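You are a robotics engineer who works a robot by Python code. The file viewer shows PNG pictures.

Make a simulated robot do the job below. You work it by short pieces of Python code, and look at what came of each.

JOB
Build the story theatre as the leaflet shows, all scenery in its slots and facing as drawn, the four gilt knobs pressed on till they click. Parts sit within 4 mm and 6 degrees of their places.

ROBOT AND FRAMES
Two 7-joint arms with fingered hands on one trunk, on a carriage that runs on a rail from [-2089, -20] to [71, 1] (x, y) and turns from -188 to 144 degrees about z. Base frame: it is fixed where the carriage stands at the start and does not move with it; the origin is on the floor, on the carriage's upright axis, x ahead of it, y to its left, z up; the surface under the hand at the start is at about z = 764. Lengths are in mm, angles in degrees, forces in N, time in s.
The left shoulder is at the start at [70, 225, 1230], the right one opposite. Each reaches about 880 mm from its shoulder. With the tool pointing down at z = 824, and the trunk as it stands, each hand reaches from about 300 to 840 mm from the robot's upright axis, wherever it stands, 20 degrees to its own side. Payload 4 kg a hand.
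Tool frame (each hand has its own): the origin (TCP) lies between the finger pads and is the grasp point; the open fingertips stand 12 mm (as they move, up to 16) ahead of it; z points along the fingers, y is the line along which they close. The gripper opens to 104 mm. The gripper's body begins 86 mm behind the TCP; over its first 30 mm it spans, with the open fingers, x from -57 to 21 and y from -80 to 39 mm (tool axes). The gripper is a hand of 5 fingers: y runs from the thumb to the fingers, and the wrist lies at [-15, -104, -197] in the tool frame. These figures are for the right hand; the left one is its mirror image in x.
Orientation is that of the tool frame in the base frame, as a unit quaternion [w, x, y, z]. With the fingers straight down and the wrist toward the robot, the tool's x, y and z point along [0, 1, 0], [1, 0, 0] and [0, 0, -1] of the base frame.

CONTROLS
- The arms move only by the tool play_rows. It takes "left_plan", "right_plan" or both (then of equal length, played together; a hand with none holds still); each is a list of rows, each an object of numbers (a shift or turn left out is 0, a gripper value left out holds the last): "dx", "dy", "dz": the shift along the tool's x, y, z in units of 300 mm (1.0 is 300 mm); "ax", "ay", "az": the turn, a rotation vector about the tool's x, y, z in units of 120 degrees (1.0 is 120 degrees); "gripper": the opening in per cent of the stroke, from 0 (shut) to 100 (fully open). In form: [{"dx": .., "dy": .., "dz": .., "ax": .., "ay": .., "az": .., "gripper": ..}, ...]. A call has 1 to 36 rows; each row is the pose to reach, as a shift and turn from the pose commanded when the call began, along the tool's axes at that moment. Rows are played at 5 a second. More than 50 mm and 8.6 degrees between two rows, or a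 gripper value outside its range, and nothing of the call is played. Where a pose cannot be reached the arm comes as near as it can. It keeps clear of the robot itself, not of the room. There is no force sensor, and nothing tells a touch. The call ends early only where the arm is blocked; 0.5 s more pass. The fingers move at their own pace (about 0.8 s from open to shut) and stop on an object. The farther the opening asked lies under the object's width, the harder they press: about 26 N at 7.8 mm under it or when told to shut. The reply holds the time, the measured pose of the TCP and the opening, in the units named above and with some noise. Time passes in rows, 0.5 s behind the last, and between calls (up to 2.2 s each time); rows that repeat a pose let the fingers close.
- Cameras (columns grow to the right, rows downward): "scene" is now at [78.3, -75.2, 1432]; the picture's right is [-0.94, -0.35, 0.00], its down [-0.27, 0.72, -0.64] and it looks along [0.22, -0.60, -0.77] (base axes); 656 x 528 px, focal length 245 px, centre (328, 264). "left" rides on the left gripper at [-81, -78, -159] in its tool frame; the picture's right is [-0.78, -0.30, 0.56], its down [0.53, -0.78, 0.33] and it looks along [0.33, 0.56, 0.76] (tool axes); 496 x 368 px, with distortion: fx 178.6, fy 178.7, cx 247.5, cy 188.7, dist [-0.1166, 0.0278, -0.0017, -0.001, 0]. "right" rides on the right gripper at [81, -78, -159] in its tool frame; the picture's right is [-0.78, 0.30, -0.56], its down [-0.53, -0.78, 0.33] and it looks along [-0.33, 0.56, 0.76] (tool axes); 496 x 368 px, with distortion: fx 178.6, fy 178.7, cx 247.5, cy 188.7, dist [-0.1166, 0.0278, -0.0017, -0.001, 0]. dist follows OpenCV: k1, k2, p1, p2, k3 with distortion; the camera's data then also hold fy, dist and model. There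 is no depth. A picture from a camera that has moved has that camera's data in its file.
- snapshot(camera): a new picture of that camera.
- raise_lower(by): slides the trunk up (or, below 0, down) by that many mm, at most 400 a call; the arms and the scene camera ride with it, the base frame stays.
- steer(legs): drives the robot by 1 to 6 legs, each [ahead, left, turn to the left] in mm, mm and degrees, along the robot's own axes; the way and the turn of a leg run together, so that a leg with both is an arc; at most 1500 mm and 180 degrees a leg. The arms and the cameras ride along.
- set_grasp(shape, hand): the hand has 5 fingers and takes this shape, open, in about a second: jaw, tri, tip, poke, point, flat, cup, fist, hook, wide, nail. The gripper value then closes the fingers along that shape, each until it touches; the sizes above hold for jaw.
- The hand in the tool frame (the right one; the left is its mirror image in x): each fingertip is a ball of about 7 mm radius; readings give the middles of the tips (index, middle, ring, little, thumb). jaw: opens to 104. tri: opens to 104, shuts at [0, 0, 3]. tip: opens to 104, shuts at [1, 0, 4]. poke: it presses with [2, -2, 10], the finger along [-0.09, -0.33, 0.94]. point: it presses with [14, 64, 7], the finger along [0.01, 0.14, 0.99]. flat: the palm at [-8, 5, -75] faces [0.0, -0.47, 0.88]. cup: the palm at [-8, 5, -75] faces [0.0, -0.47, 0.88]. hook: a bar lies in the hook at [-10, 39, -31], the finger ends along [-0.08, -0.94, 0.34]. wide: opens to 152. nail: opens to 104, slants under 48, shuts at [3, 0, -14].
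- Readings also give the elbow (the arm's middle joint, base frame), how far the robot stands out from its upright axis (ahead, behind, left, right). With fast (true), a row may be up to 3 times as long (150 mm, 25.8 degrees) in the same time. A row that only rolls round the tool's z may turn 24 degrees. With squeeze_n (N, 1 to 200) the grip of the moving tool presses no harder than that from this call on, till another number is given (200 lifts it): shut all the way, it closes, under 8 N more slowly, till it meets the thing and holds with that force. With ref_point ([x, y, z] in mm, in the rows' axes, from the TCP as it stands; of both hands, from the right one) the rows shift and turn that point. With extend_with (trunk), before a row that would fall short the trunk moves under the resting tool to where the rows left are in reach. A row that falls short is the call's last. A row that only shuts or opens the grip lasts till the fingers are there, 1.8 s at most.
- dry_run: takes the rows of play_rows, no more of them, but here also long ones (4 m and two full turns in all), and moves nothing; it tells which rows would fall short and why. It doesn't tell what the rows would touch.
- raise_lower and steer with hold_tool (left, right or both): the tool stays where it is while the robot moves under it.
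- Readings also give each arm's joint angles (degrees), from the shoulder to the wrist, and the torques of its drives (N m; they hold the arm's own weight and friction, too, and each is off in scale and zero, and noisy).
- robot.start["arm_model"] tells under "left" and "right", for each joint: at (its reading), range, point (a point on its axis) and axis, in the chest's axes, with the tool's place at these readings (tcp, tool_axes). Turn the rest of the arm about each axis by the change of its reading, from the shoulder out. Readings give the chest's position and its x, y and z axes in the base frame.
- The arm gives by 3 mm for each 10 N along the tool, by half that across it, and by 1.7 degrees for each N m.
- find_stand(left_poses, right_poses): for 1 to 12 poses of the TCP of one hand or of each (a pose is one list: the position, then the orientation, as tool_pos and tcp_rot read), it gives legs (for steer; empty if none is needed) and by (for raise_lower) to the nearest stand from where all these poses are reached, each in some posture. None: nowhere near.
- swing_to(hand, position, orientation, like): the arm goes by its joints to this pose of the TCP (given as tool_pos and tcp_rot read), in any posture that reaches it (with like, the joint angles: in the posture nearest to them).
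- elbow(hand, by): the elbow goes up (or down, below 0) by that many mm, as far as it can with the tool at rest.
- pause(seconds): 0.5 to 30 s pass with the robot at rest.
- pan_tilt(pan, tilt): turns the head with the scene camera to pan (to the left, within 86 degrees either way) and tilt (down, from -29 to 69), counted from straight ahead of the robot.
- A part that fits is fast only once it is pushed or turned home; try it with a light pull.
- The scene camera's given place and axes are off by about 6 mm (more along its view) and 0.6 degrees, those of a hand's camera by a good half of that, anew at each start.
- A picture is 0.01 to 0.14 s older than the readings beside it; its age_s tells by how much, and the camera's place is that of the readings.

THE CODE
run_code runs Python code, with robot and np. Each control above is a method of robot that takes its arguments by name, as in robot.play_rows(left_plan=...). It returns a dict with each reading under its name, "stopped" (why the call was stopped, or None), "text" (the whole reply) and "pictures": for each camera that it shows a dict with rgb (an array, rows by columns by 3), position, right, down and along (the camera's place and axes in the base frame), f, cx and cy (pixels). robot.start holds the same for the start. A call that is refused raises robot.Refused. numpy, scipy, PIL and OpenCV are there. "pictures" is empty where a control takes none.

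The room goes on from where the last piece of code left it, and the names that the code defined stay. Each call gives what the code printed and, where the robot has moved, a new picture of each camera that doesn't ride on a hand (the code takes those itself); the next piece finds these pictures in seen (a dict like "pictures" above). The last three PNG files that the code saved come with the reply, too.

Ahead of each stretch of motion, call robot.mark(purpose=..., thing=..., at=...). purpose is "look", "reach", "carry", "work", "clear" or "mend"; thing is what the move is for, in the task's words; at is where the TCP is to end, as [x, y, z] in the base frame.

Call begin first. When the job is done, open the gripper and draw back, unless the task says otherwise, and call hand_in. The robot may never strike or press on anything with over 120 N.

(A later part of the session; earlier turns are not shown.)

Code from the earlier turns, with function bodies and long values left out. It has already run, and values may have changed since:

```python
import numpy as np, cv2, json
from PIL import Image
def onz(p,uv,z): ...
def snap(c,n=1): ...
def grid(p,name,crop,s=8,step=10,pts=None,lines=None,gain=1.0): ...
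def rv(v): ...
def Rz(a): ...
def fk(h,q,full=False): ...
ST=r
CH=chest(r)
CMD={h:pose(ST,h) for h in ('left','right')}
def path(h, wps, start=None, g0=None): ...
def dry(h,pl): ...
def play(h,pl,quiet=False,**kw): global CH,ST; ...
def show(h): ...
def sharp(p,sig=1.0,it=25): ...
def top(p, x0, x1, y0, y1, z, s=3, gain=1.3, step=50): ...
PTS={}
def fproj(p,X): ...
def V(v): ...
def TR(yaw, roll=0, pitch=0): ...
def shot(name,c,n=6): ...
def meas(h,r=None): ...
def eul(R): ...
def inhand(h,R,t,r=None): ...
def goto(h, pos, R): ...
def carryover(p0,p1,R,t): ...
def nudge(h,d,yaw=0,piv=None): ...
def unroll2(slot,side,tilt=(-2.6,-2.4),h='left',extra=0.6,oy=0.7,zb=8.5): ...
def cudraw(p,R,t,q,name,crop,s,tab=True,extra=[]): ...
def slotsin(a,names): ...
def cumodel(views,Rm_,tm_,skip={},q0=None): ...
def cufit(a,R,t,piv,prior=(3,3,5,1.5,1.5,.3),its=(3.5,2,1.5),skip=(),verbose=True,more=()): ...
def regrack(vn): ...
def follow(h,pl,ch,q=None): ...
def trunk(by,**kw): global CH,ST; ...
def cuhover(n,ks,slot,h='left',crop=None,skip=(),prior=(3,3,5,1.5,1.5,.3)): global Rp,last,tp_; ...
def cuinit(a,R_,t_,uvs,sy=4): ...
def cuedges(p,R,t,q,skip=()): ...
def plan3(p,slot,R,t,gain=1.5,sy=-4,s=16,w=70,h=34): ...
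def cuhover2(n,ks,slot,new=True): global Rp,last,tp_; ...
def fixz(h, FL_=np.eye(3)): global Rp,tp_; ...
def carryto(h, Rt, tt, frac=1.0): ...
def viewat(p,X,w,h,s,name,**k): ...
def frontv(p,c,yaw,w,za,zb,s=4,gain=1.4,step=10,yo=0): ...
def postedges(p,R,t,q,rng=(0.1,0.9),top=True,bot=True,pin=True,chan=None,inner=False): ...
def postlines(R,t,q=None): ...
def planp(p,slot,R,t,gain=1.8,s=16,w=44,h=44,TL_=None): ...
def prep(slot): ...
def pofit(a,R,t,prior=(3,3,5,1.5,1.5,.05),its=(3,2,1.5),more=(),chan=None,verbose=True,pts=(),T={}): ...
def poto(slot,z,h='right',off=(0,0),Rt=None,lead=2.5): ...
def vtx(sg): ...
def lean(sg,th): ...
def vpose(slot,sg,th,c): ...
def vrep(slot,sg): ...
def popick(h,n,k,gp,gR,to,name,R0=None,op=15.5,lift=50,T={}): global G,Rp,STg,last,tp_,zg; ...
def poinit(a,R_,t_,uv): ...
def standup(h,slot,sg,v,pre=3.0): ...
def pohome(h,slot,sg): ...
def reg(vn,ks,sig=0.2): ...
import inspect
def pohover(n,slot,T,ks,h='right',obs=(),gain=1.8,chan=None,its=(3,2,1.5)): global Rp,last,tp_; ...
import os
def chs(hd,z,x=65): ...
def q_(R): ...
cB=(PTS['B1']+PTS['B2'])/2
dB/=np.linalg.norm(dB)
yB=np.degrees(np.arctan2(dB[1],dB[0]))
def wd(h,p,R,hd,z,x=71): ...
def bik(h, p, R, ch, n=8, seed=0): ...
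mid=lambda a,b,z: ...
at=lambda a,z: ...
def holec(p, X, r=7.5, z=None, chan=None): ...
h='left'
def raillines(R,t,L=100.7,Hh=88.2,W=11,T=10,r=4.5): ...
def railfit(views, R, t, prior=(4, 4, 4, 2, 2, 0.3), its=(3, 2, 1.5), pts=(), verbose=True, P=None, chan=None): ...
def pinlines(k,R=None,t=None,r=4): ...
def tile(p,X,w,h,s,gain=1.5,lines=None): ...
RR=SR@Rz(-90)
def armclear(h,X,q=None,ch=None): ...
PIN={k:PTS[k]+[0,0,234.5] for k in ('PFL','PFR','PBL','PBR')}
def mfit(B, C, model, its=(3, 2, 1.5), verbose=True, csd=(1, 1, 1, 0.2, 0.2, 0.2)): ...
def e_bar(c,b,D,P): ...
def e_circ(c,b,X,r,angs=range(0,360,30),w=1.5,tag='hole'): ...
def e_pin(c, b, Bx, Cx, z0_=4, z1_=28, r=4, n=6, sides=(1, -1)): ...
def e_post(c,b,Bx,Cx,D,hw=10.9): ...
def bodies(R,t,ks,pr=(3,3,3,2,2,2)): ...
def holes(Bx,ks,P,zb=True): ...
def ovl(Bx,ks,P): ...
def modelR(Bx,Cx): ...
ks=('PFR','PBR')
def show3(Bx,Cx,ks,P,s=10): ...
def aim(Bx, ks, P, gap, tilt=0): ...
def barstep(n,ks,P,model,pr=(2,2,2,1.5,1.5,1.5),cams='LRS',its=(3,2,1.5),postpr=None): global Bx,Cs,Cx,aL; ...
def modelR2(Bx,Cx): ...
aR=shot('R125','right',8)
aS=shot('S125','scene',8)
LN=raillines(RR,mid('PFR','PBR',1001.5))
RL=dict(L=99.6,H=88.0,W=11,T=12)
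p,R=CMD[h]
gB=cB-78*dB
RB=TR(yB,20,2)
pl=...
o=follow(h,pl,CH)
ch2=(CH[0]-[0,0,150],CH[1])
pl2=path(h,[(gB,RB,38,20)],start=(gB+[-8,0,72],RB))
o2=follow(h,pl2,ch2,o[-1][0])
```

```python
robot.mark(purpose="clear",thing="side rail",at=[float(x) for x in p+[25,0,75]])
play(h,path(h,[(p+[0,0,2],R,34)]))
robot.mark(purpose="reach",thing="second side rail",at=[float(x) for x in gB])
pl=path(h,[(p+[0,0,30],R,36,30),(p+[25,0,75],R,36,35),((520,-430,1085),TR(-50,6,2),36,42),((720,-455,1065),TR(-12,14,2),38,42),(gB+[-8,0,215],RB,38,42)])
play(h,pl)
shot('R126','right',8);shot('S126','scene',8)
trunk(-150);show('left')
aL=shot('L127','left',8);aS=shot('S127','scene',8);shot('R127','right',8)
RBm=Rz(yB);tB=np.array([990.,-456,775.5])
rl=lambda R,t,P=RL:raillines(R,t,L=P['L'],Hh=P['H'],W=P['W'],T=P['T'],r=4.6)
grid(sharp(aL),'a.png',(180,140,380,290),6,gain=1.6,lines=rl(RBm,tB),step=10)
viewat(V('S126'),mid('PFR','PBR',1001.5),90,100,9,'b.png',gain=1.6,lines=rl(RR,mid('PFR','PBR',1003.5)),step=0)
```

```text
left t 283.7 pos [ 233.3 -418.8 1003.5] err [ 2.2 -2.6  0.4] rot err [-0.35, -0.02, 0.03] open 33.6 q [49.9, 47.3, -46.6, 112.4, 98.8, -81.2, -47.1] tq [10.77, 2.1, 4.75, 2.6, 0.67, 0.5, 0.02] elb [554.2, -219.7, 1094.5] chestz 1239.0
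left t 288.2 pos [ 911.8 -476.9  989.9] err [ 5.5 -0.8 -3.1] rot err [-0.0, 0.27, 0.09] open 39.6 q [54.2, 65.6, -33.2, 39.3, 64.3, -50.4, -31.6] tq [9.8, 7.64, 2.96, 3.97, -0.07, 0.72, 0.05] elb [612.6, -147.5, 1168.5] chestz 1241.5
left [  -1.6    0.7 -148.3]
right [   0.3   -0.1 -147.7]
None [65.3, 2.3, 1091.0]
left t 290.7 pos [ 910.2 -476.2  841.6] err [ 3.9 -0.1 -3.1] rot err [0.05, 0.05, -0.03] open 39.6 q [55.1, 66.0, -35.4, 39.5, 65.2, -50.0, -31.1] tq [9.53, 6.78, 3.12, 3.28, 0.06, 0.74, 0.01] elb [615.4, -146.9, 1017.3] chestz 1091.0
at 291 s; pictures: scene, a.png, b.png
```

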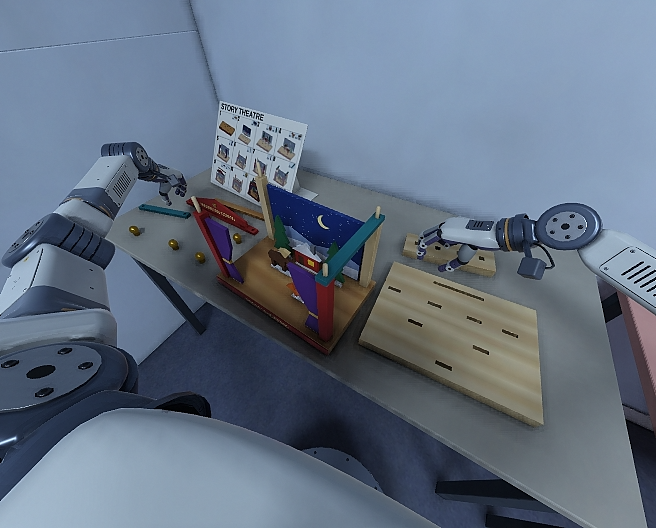

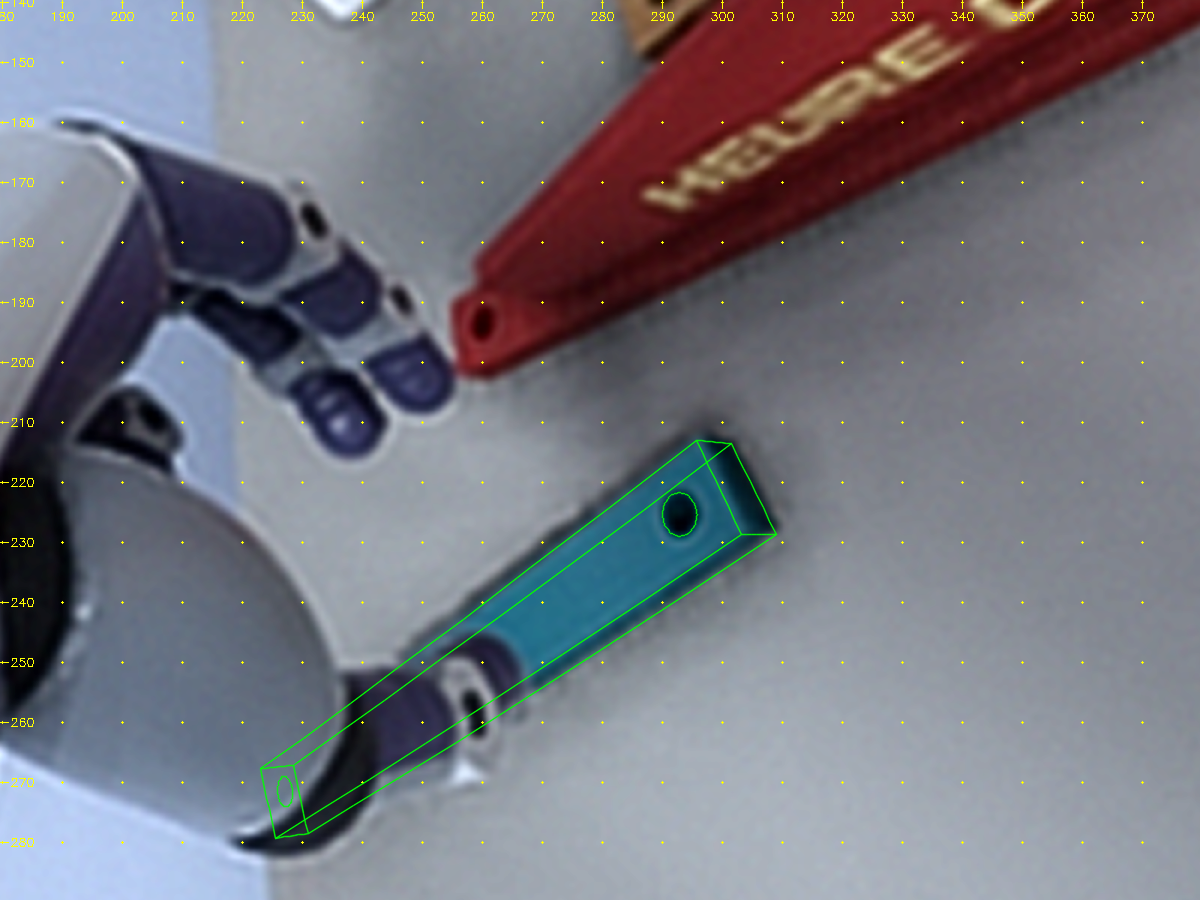

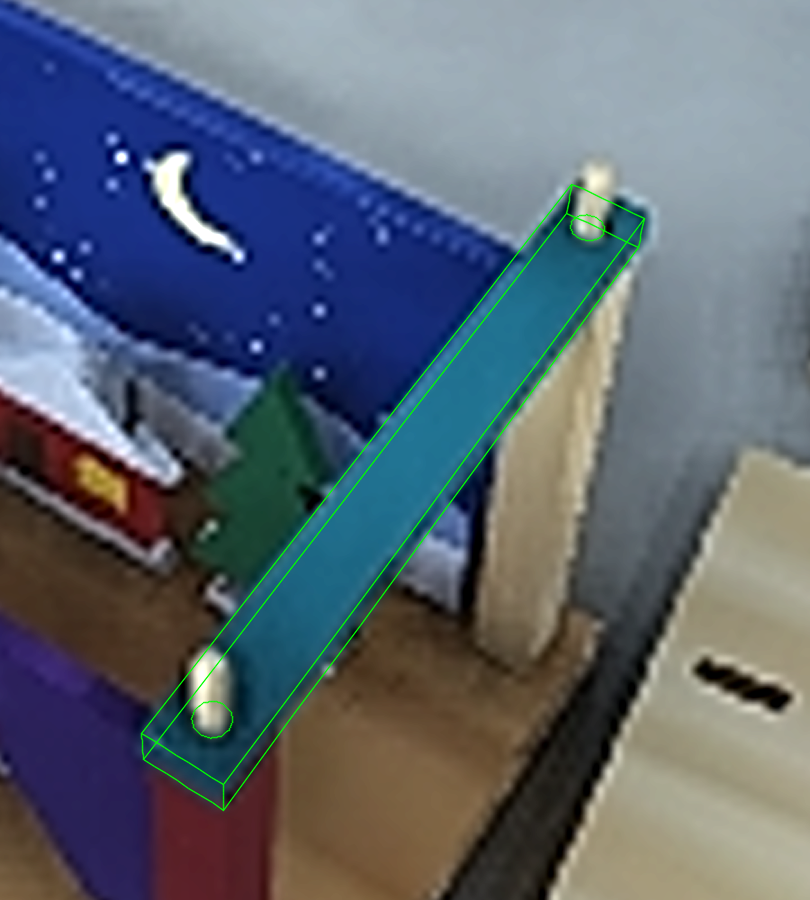

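```python
def camtool(p,h='left'):
    # tool position as the hand camera's averaged place gives it (less noisy than one reading)
    return np.array(p['position'])-meas(h)[1]@np.array([-81 if h=='left' else 81,-78,-159.])
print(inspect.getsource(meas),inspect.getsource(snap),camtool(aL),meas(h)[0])
gp=tB-78*dB+Rz(yB)@[0,0,0];gp[2]=778.2;RB=TR(yB,19,2)
w=goto(h,gp+[0,0,16],RB);play(h,path(h,[(*w,36,25)]))
w=goto(h,gp,RB);play(h,path(h,[(*w,33,8)]))
p,R=meas(h);print([p+R@np.array(t) for t in ST['left_fingertips']])
play(h,path(h,[(None,None,16.5)]));print(ST['left_fingertips'])
aL=shot('L128','left',8)
grid(sharp(aL),'a.png',(190,170,330,280),8,gain=1.8,lines=rl(RBm,tB),step=10)
viewat(shot('S128','scene',8),tB,70,50,14,'b.png',gain=1.6,lines=rl(RBm,tB),step=0)
```

```text
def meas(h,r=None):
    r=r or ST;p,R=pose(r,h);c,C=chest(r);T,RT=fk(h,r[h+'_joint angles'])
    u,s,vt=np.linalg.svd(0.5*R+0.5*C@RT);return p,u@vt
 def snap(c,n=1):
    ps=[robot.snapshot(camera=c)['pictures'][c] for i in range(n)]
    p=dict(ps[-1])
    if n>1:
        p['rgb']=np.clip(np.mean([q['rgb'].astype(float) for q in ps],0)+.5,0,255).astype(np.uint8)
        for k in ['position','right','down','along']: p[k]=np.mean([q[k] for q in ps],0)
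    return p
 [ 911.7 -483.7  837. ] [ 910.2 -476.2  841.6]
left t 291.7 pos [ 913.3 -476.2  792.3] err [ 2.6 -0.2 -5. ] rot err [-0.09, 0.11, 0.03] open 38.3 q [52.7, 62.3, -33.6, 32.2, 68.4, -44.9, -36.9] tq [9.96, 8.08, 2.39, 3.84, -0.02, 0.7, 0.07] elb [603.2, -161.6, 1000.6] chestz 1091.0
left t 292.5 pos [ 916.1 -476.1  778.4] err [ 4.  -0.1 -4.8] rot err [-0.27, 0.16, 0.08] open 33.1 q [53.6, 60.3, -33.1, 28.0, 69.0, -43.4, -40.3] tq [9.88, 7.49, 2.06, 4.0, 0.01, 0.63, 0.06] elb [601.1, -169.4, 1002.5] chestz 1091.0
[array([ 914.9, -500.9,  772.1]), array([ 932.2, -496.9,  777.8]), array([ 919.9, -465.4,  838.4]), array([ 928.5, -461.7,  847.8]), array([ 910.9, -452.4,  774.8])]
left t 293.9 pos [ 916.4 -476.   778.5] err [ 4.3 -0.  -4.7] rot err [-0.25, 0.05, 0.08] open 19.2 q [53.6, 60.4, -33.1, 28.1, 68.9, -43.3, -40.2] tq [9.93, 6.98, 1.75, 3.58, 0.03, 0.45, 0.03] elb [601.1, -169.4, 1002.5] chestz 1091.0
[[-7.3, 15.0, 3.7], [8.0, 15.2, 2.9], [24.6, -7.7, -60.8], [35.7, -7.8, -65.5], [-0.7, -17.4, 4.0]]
at 294 s; pictures: scene, a.png, b.png
```

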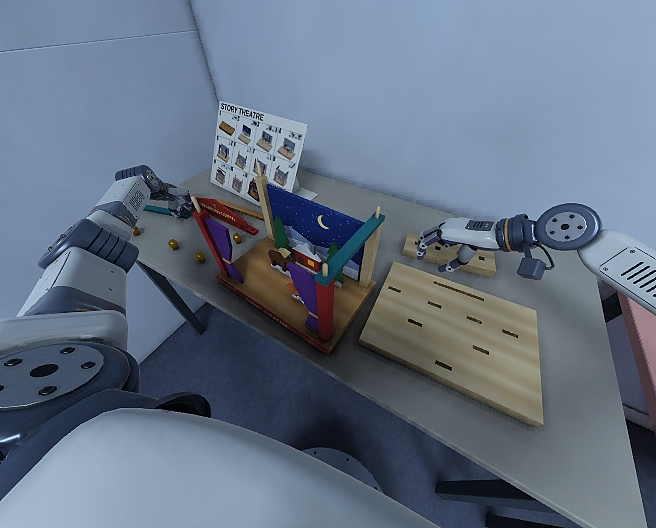

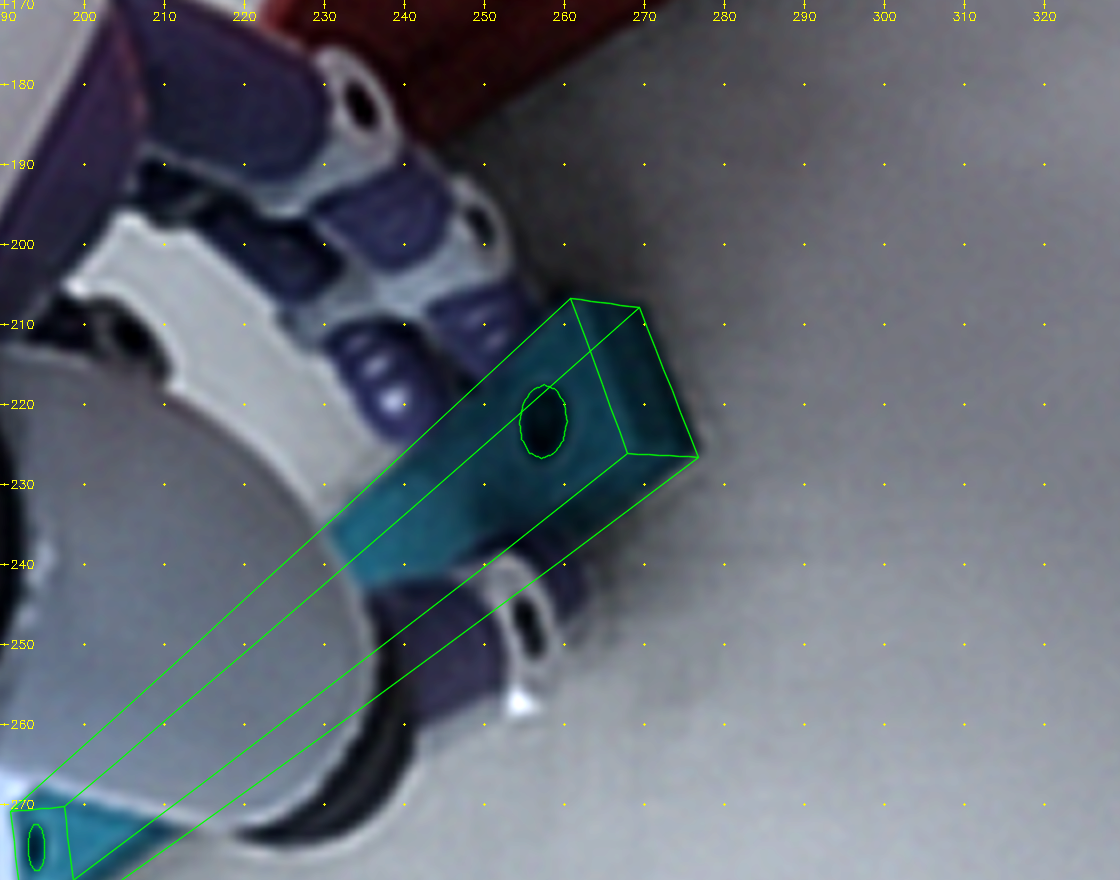

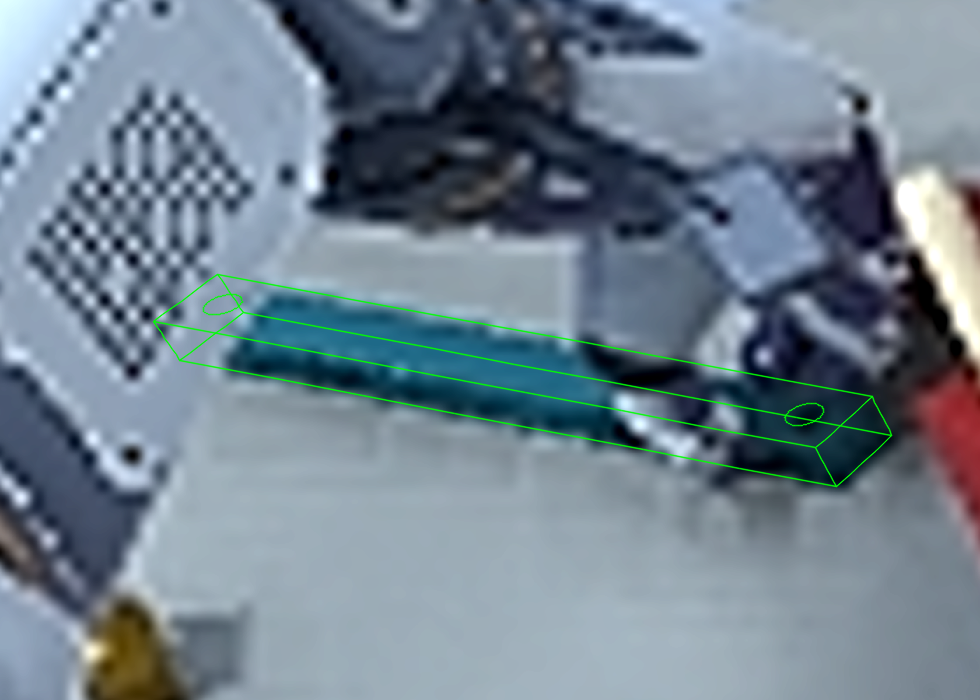

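```python
p,R=CMD[h];a0=aL
robot.mark(purpose="carry",thing="second side rail",at=[751.,-460.,778.])
play(h,path(h,[(p+[-12,1,1.5],R,None,12),(p+[-150,15,0.5],R,None,35),(p+[-165,16,-2.5],R,None,15)]));print(ST['left_fingertips'])
p,R=meas(h);print([p+R@np.array(t) for t in ST['left_fingertips']])
aL=shot('L129','left',8);R_,t_=carryover(a0,aL,RBm,tB);print(eul(R_),t_)
grid(sharp(aL),'a.png',(180,170,330,290),8,gain=1.8,lines=rl(R_,t_),step=10)
viewat(shot('S129','scene',8),t_,80,56,13,'b.png',gain=1.6,lines=rl(R_,t_),step=10)
```

```text
left t 296.0 pos [ 750.3 -461.6  778.5] err [ 3.2 -1.6 -2.2] rot err [-0.25, 0.05, 0.08] open 18.6 q [22.9, 80.5, -34.8, 86.2, 49.6, -45.0, 21.4] tq [7.12, 9.47, 5.13, 0.77, -0.32, 0.32, -0.02] elb [632.8, -55.0, 1033.3] chestz 1091.0
[[-9.4, 15.1, 3.7], [9.8, 15.8, 4.5], [24.8, -5.2, -62.6], [36.3, -6.6, -67.6], [0.3, -18.8, 3.2]]
[array([ 746.9, -478.4,  772.5]), array([ 764.8, -474.1,  778. ]), array([ 751.2, -453.4,  845.5]), array([ 759.7, -449.3,  853.9]), array([ 746.7, -443.2,  774.9])]
[15. -0.  0.] [ 823.7 -440.5  776.6]
at 296 s; pictures: scene, a.png, b.png
```

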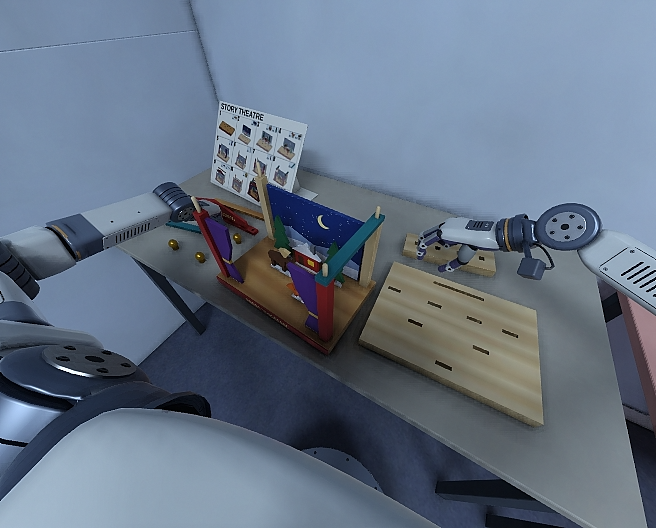

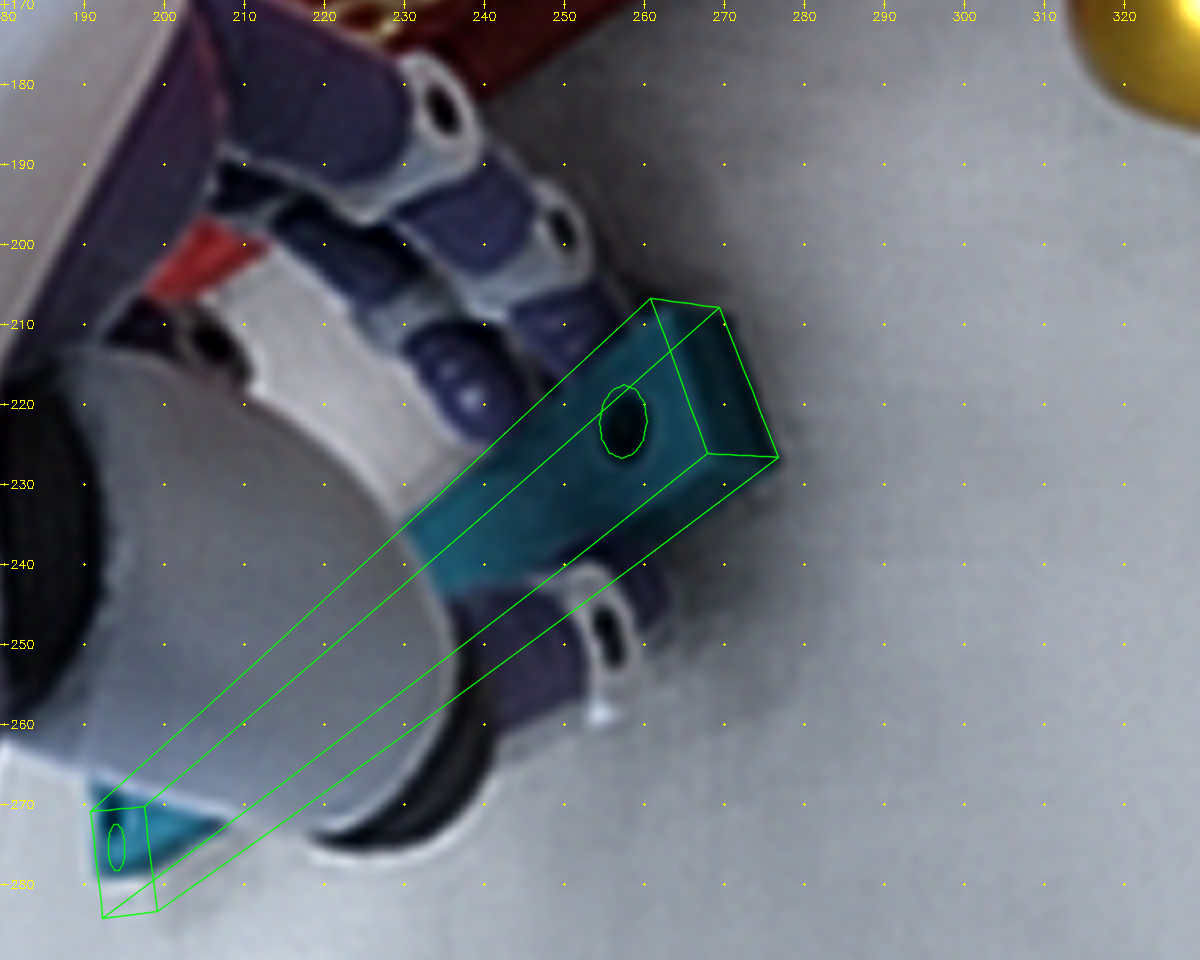

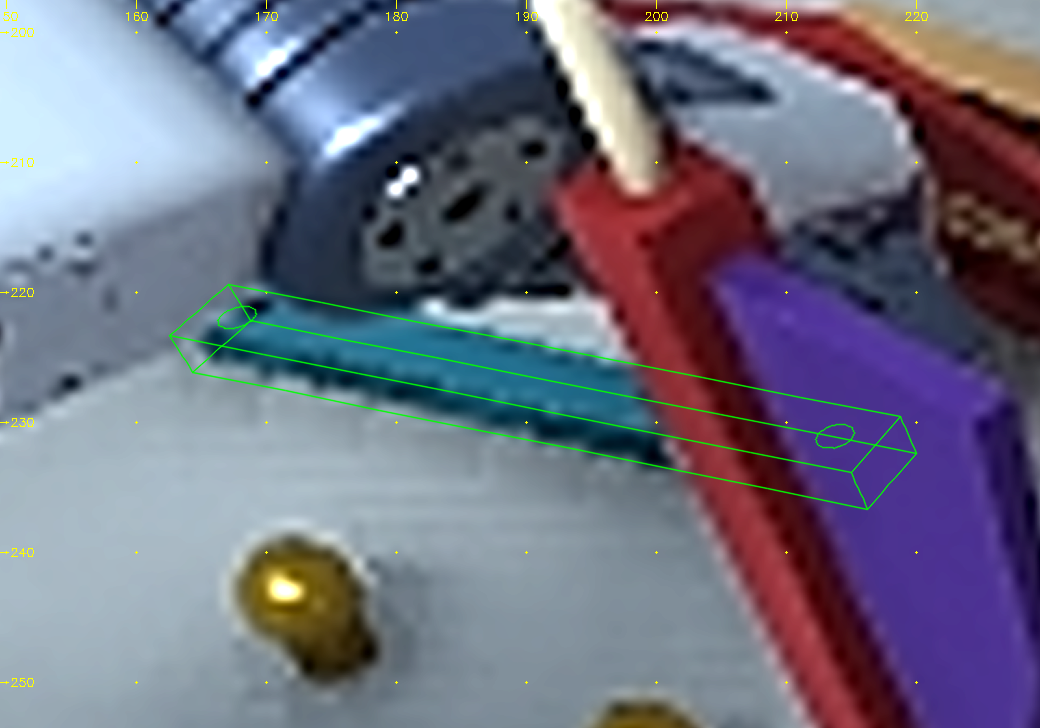

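```python
hA=R_@[-88,0,0]+t_;hB=onz(aL,(194.3,270.5),775.5) if False else None
yB2=12.0;tB2=hA+Rz(yB2)@[88,0,0];tB2[2]=775.5;print(tB2)
robot.mark(purpose="reach",thing="second side rail",at=[float(tB2[0]),float(tB2[1]),776.])
p,R=CMD[h];play(h,path(h,[(p+[0,0,0.5],R,36)]),quiet=True)
gR=TR(yB2,0,1.5);gp=np.array([tB2[0],tB2[1],775.2])
w=goto(h,gp+[0,0,7],gR);play(h,path(h,[((p+w[0])/2+[0,0,4],None if False else TR(13.5,10,1.7),36,25),(*w,36,25)]))
aL=shot('L130','left',8)
c,d=holec(sharp(aL),hA,z=775.5);print(c,d)
EL={'t+':(.03,.42,12),'t-':(.03,.42,12),'et-':(.2,.8,5)}
Rr,tr=railfit([(aL,EL)],Rz(yB2),tB2,prior=(.01,.01,4,3,3,.01),pts=[(aL,(-88,0,0),fproj(aL,c[None])[0])]*4)
grid(sharp(aL),'a.png',(210,160,380,270),7,gain=2,lines=rl(Rr,tr),step=10)
```

```text
[ 824.8 -444.9  775.5]
left t 298.7 pos [ 824.8 -445.8  781.5] err [ 3.  -2.5 -3.9] rot err [-0.12, 0.38, -0.1] open 38.5 q [31.5, 74.9, -31.0, 53.5, 97.2, -48.6, -29.7] tq [7.4, 11.48, 4.17, 1.7, 0.23, 0.57, 0.03] elb [627.0, -80.9, 1015.1] chestz 1090.7
[ 738.2 -462.2  775.5] 8.937297769711373
edges [(12, 0.01, 0.09), (3, -0.05, 0.04), (5, 0.53, 0.13)]
eul(yaw,x,y) [12.18, -0.0, 0.0] t [ 823.8 -443.7  775.5] par [] sd [0.01, 0.01, 0.17, 0.21, 0.2, 0.01]
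at 299 s; pictures: scene, a.png
```

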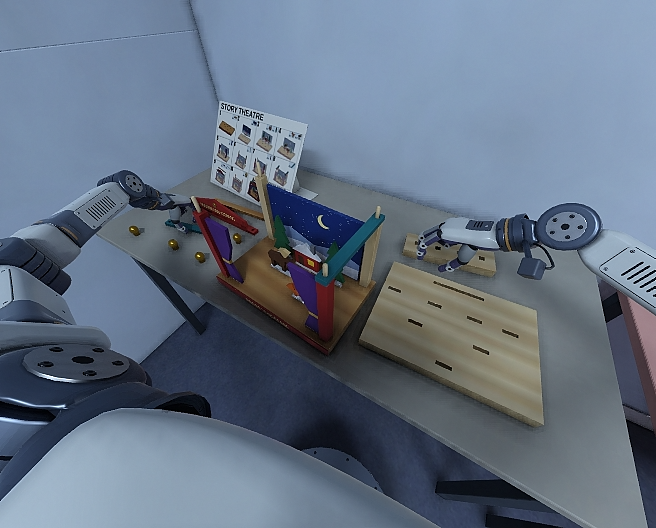

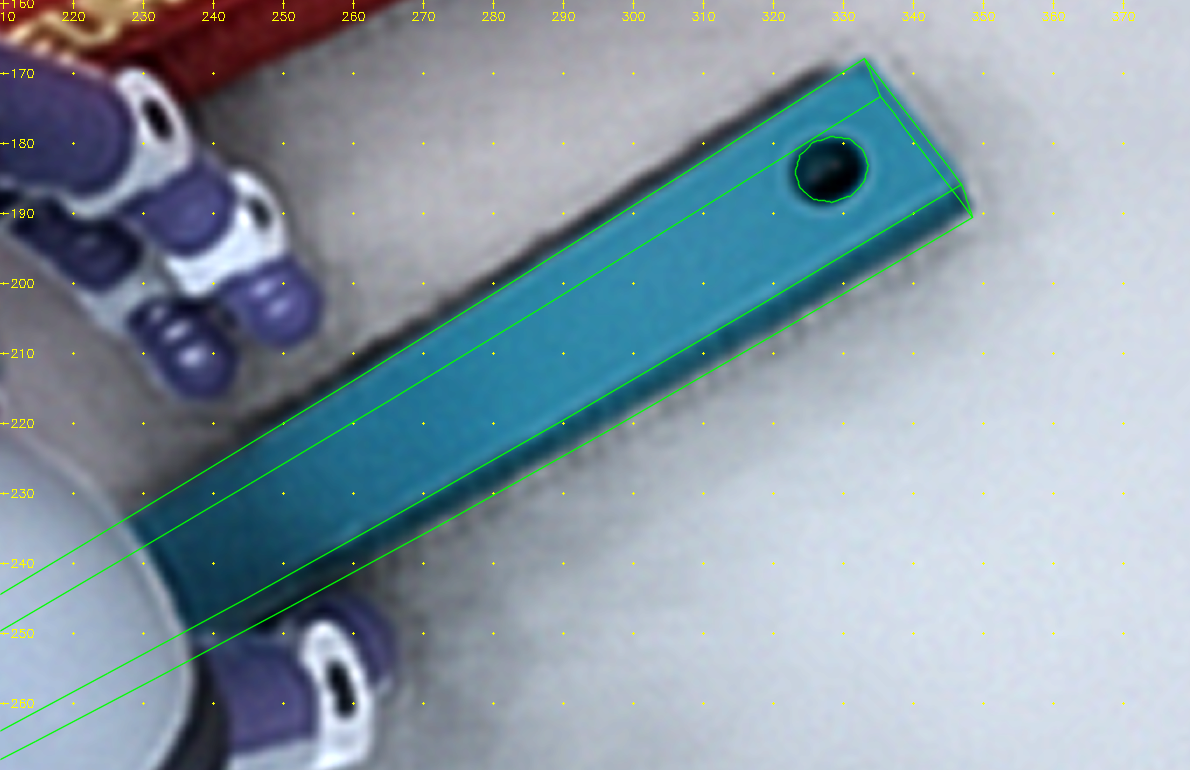

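```python
gp=np.array([tr[0],tr[1]-0.5,775.0]);w=goto(h,gp,TR(12.2,0,1.5))
play(h,path(h,[(*w,33,4)]));p,R=meas(h);print([p+R@np.array(t) for t in ST['left_fingertips']])
play(h,path(h,[(None,None,15.5)]));print(ST['left_fingertips'])
ag=shot('L131g','left',8)
c,d=holec(sharp(ag),Rr@[-88,0,0]+tr,z=775.5);print(c,d)
Rr,tr=railfit([(ag,EL)],Rr,tr+(c-(Rr@[-88,0,0]+tr)),prior=(.01,.01,4,3,3,.01),pts=[(ag,(-88,0,0),fproj(ag,c[None])[0])]*4)
G=inhand(h,Rr,tr);print(G)
robot.mark(purpose="carry",thing="second side rail",at=[547.,-438.,1004.])
p,R=CMD[h];play(h,path(h,[(p+[0,0,12],R,None,6),(p+[-8,0,45],R,None,17)]));print(ST['left_fingertips'])
trunk(135);show(h)
aL=shot('L131l','left',8);R_,t_=carryover(ag,aL,Rr,tr)
grid(sharp(aL),'a.png',(210,160,380,270),7,gain=2,lines=rl(R_,t_),step=10)
aS=shot('S131','scene',8);aR=shot('R131','right',8)
viewat(aS,t_,90,70,11,'b.png',gain=1.6,lines=rl(R_,t_),step=10)
Image.fromarray(np.vstack([np.hstack([tile(p,PTS[k]+[0,0,212],40,44,8,1.3,pinlines(k)) for p in (sharp(aL),aR,aS)]) for k in ('PFL','PBL')])).save('c.png');os.remove('t.png')
```

```text
left t 299.6 pos [ 825.6 -441.9  775.3] err [ 4.9 -0.2 -3.6] rot err [0.1, 0.11, -0.09] open 32.4 q [30.1, 75.4, -31.3, 54.5, 96.9, -47.2, -28.4] tq [6.9, 10.2, 3.73, 1.16, -0.07, 0.2, -0.03] elb [628.5, -80.3, 1015.2] chestz 1090.7
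[array([ 822.8, -467.2,  771.4]), array([ 839.5, -463.8,  771.8]), array([ 848.4, -428.7,  831.2]), array([ 858.3, -425.1,  837.4]), array([ 820.5, -419.9,  771.8])]
left t 301.0 pos [ 825.3 -441.4  775.1] err [ 4.6  0.3 -3.8] rot err [0.32, 0.13, -0.09] open 18.4 q [30.1, 75.4, -31.3, 54.5, 96.9, -47.2, -28.4] tq [7.14, 10.23, 4.0, 1.61, 0.15, 0.43, -0.01] elb [628.5, -80.3, 1015.2] chestz 1090.6
[[-9.2, 15.2, 4.2], [8.3, 15.3, 3.5], [25.2, -7.1, -60.6], [36.2, -6.7, -66.1], [0.7, -17.2, 3.1]]
[ 737.7 -457.1  775.5] 9.059105006405995
edges [(10, 0.39, 0.77), (5, -0.82, 0.53), (5, 0.91, 0.27)]
eul(yaw,x,y) [14.01, -0.0, 0.0] t [ 822.6 -436.1  775.5] par [] sd [0.01, 0.01, 0.29, 0.25, 0.37, 0.01]
(array([[ 1., -0.,  0.],
       [-0., -1.,  0.],
       [ 0., -0., -1.]]), array([-1.5, -5.8, -0.5]))
left t 302.3 pos [ 817.6 -442.9  821.3] err [ 4.9 -1.2 -2.6] rot err [0.11, -0.01, -0.2] open 18.1 q [31.1, 79.7, -30.7, 60.4, 95.4, -50.2, -22.8] tq [7.99, 11.06, 5.03, 1.03, 0.38, 0.51, -0.06] elb [630.5, -66.2, 1041.0] chestz 1090.6
[[-8.2, 14.5, 4.3], [8.8, 15.1, 3.7], [25.1, -5.3, -64.8], [36.9, -6.3, -70.1], [0.4, -18.1, 2.5]]
left [  0.8  -0.8 134. ]
right [ -0.6  -1.9 134.3]
None [66.1, 0.3, 1224.4]
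left t 304.7 pos [ 818.4 -443.7  955.3] err [ 5.7 -2.  -2.6] rot err [0.1, 0.11, -0.09] open 15.1 q [32.1, 79.9, -32.0, 60.3, 96.1, -49.9, -22.9] tq [7.81, 11.55, 4.89, 1.58, 0.14, 0.49, 0.06] elb [632.4, -63.3, 1173.8] chestz 1224.4
Traceback (most recent call last):
  File "code212", line 15, in <module>
    Image.fromarray(np.vstack([np.hstack([tile(p,PTS[k]+[0,0,212],40,44,8,1.3,pinlines(k)) for p in (sharp(aL),aR,aS)]) for k in ('PFL','PBL')])).save('c.png');os.remove('t.png')
                                          ~~~~^^^^^^^^^^^^^^^^^^^^^^^^^^^^^^^^^^^^^^^^^^^^
  File "code200", line 5, in tile
    viewat(p,X,w,h,s,'t.png',gain=gain,lines=lines,step=0);return np.array(Image.open('t.png'))[:int(h*s)-s,:int(w*s)-s]
    ~~~~~~^^^^^^^^^^^^^^^^^^^^^^^^^^^^^^^^^^^^^^^^^^^^^^^^
  File "code128", line 3, in viewat
    u=proj(p,X)[0];c=(int(u[0]-w/2),int(u[1]-h/2),int(u[0]+w/2),int(u[1]+h/2));grid(p,name,c,s,**k);return c
                                                                               ~~~~^^^^^^^^^^^^^^^^
  File "code5", line 21, in grid
    cv2.polylines(im,[np.array([f(u) for u in proj(p,Q)],np.int32)],False,(0,255,0),1,cv2.LINE_AA)
                      ~~~~~~~~^^^^^^^^^^^^^^^^^^^^^^^^^^^^^^^^^^^^
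OverflowError: Python integer -4597248074 out of bounds for int32
at 305 s; pictures: scene, a.png, b.png
```

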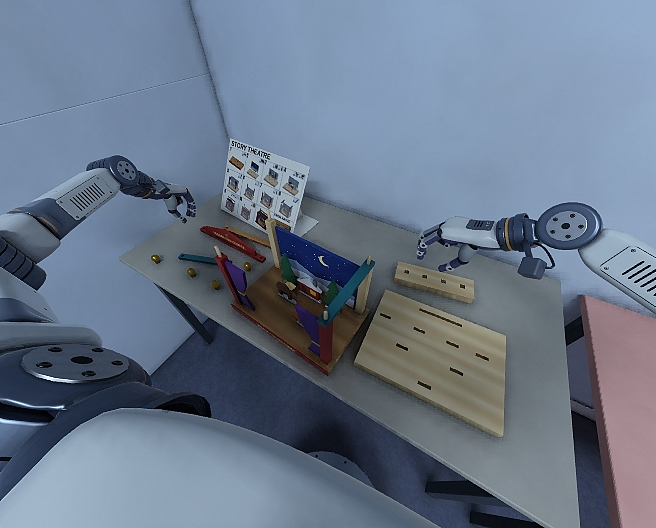

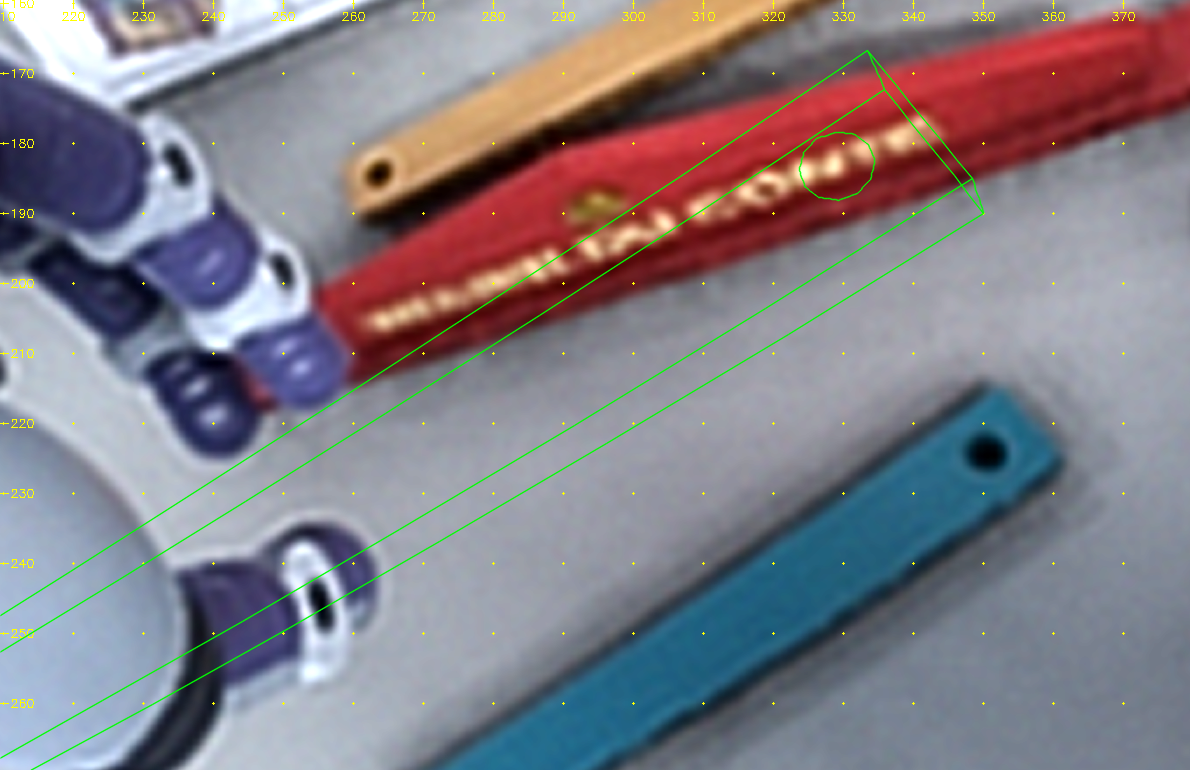

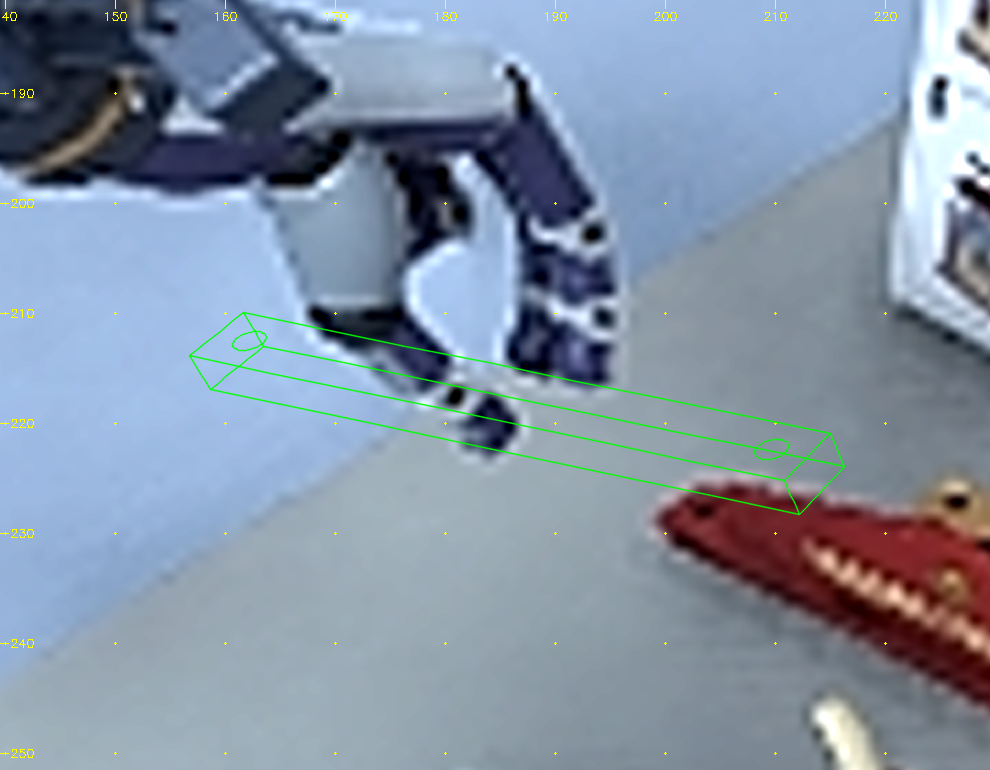

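```python
grid(sharp(ag),'a.png',(210,160,380,270),7,gain=1.7,lines=None,step=10)
Image.fromarray(np.vstack([top(sharp(aL),600,1000,-640,-300,776,s=3,gain=1.5,step=20)])).save('b.png')
Image.fromarray(np.vstack([top(p,600,1000,-520,-300,776,s=3,gain=1.5,step=20) for p in (V('S126'),aS)])).save('c.png')
```

```text
at 305 s; pictures: a.png, b.png, c.png
```

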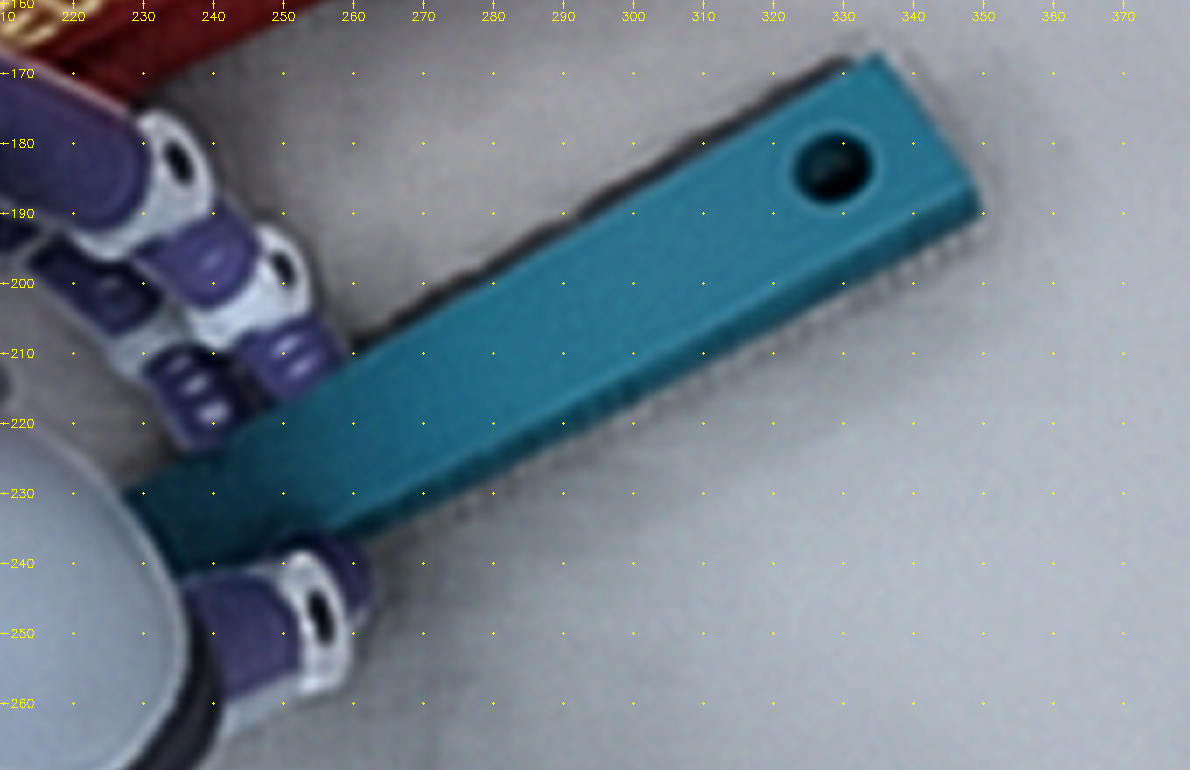

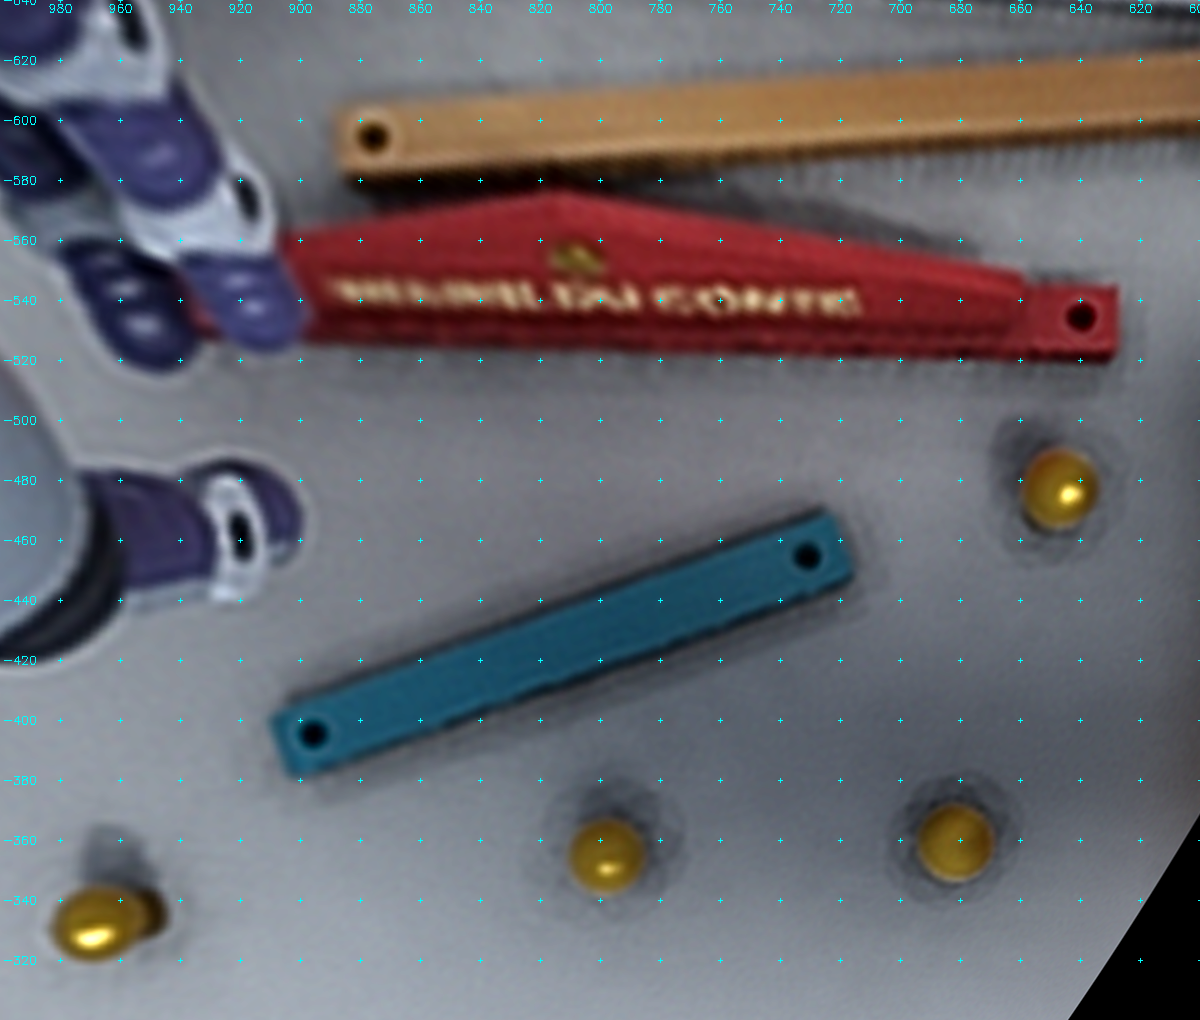

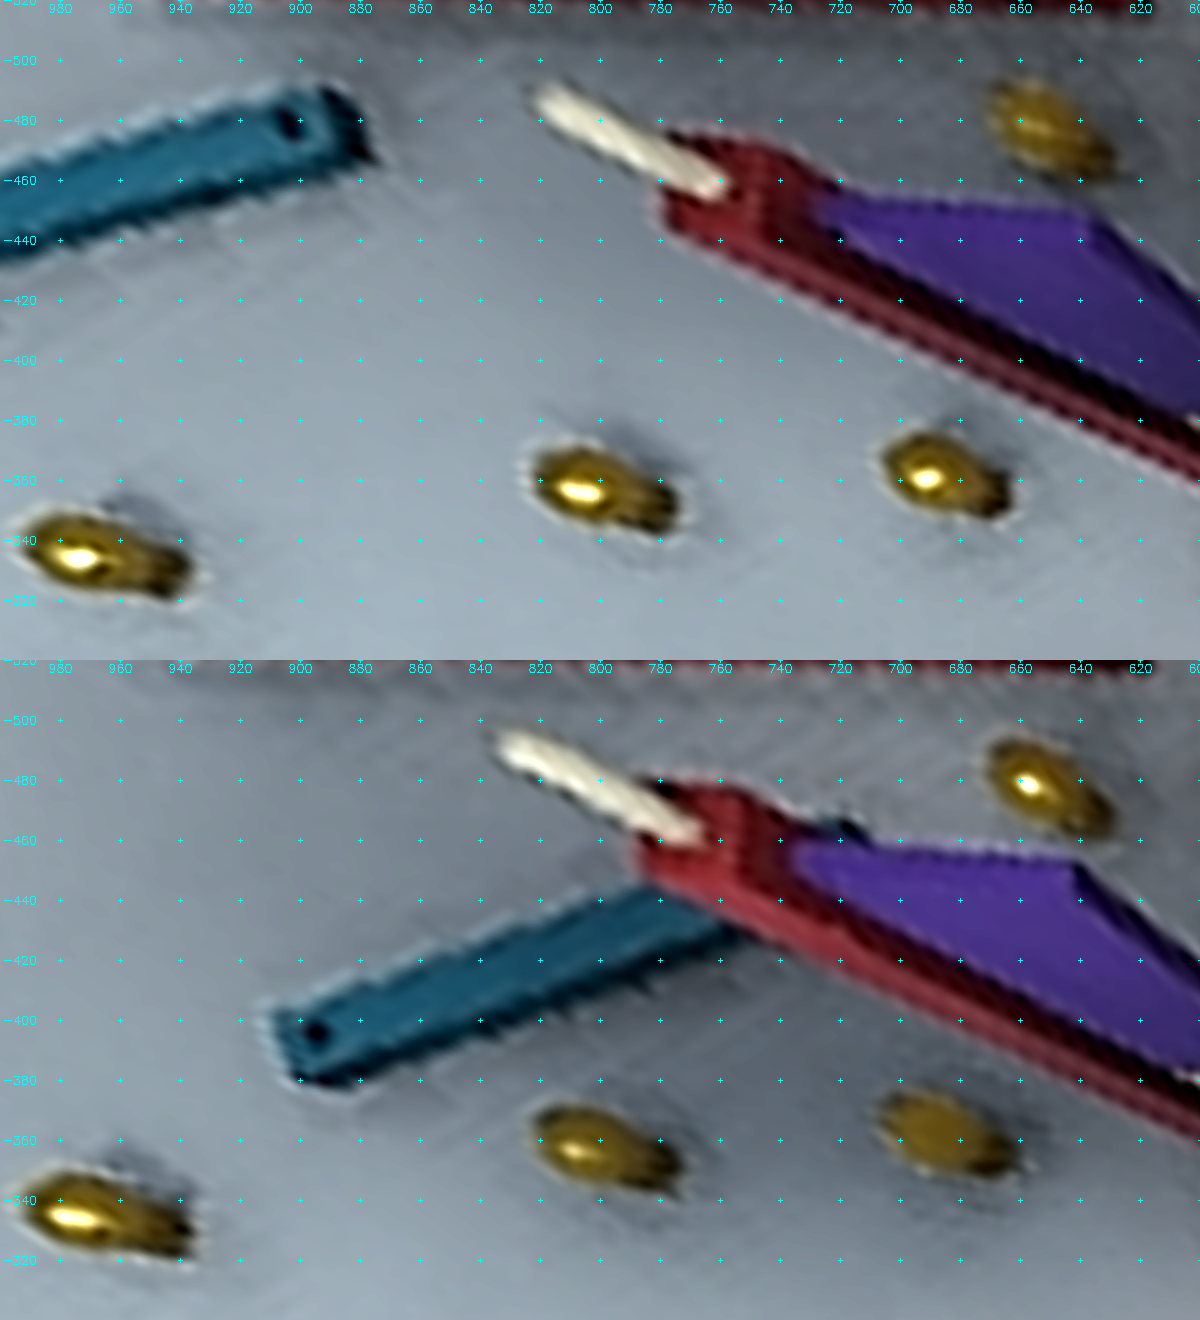

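```python
p_=sharp(aL);c1,d1=holec(p_,np.array([731,-454.7,775.5]));c2,d2=holec(p_,np.array([895.7,-395.3,775.5]));print(c1,d1,c2,d2,np.linalg.norm(c2-c1))
tB3=(c1+c2)/2;yB3=np.degrees(np.arctan2(*(c2-c1)[1::-1]));print(tB3,yB3)
robot.mark(purpose="mend",thing="second side rail",at=[float(tB3[0]),float(tB3[1]),775.])
gR=TR(yB3,0,1.5);gp=np.array([tB3[0],tB3[1],775.0])
w=goto(h,gp+[0,0,60],gR);w2=goto(h,gp+[0,0,16],gR);play(h,path(h,[(*w,37,42),(*w2,36,24)]))
aL=shot('L132','left',8)
c,d=holec(sharp(aL),c1,z=775.5);print(c,d)
EL={'t+':(.03,.42,12,(-1,.3,1)),'t-':(.03,.42,12,(-1,.3,1))}
Rr,tr=railfit([(aL,EL)],Rz(yB3),tB3,prior=(.01,.01,4,3,3,.01),pts=[(aL,(-88,0,0),fproj(aL,c[None])[0])]*4)
grid(sharp(aL),'a.png',(210,160,380,270),7,gain=2,lines=rl(Rr,tr),step=10)
```

```text
[ 731.  -454.7  775.5] 8.47479668434714 [ 895.8 -395.4  775.5] 8.699434744682259 175.18509314206304
[ 813.4 -425.   775.5] 19.789755810161324
left t 306.3 pos [ 811.6 -422.9  790.4] err [ 3.9  0.1 -3.2] rot err [-0.33, 0.22, -0.19] open 37.1 q [19.3, 69.2, -33.7, 52.1, 97.6, -30.9, -23.6] tq [6.99, 12.21, 3.9, 1.45, 0.06, 0.61, 0.05] elb [616.1, -72.7, 1106.4] chestz 1224.4
[ 730.  -454.1  775.5] 8.893428797466242
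edges [(12, 0.05, 0.13), (12, -0.04, 0.04)]
eul(yaw,x,y) [19.75, -0.0, 0.0] t [ 812.8 -424.2  775.5] par [] sd [0.01, 0.01, 0.15, 0.15, 0.17, 0.01]
at 306 s; pictures: scene, a.png
```

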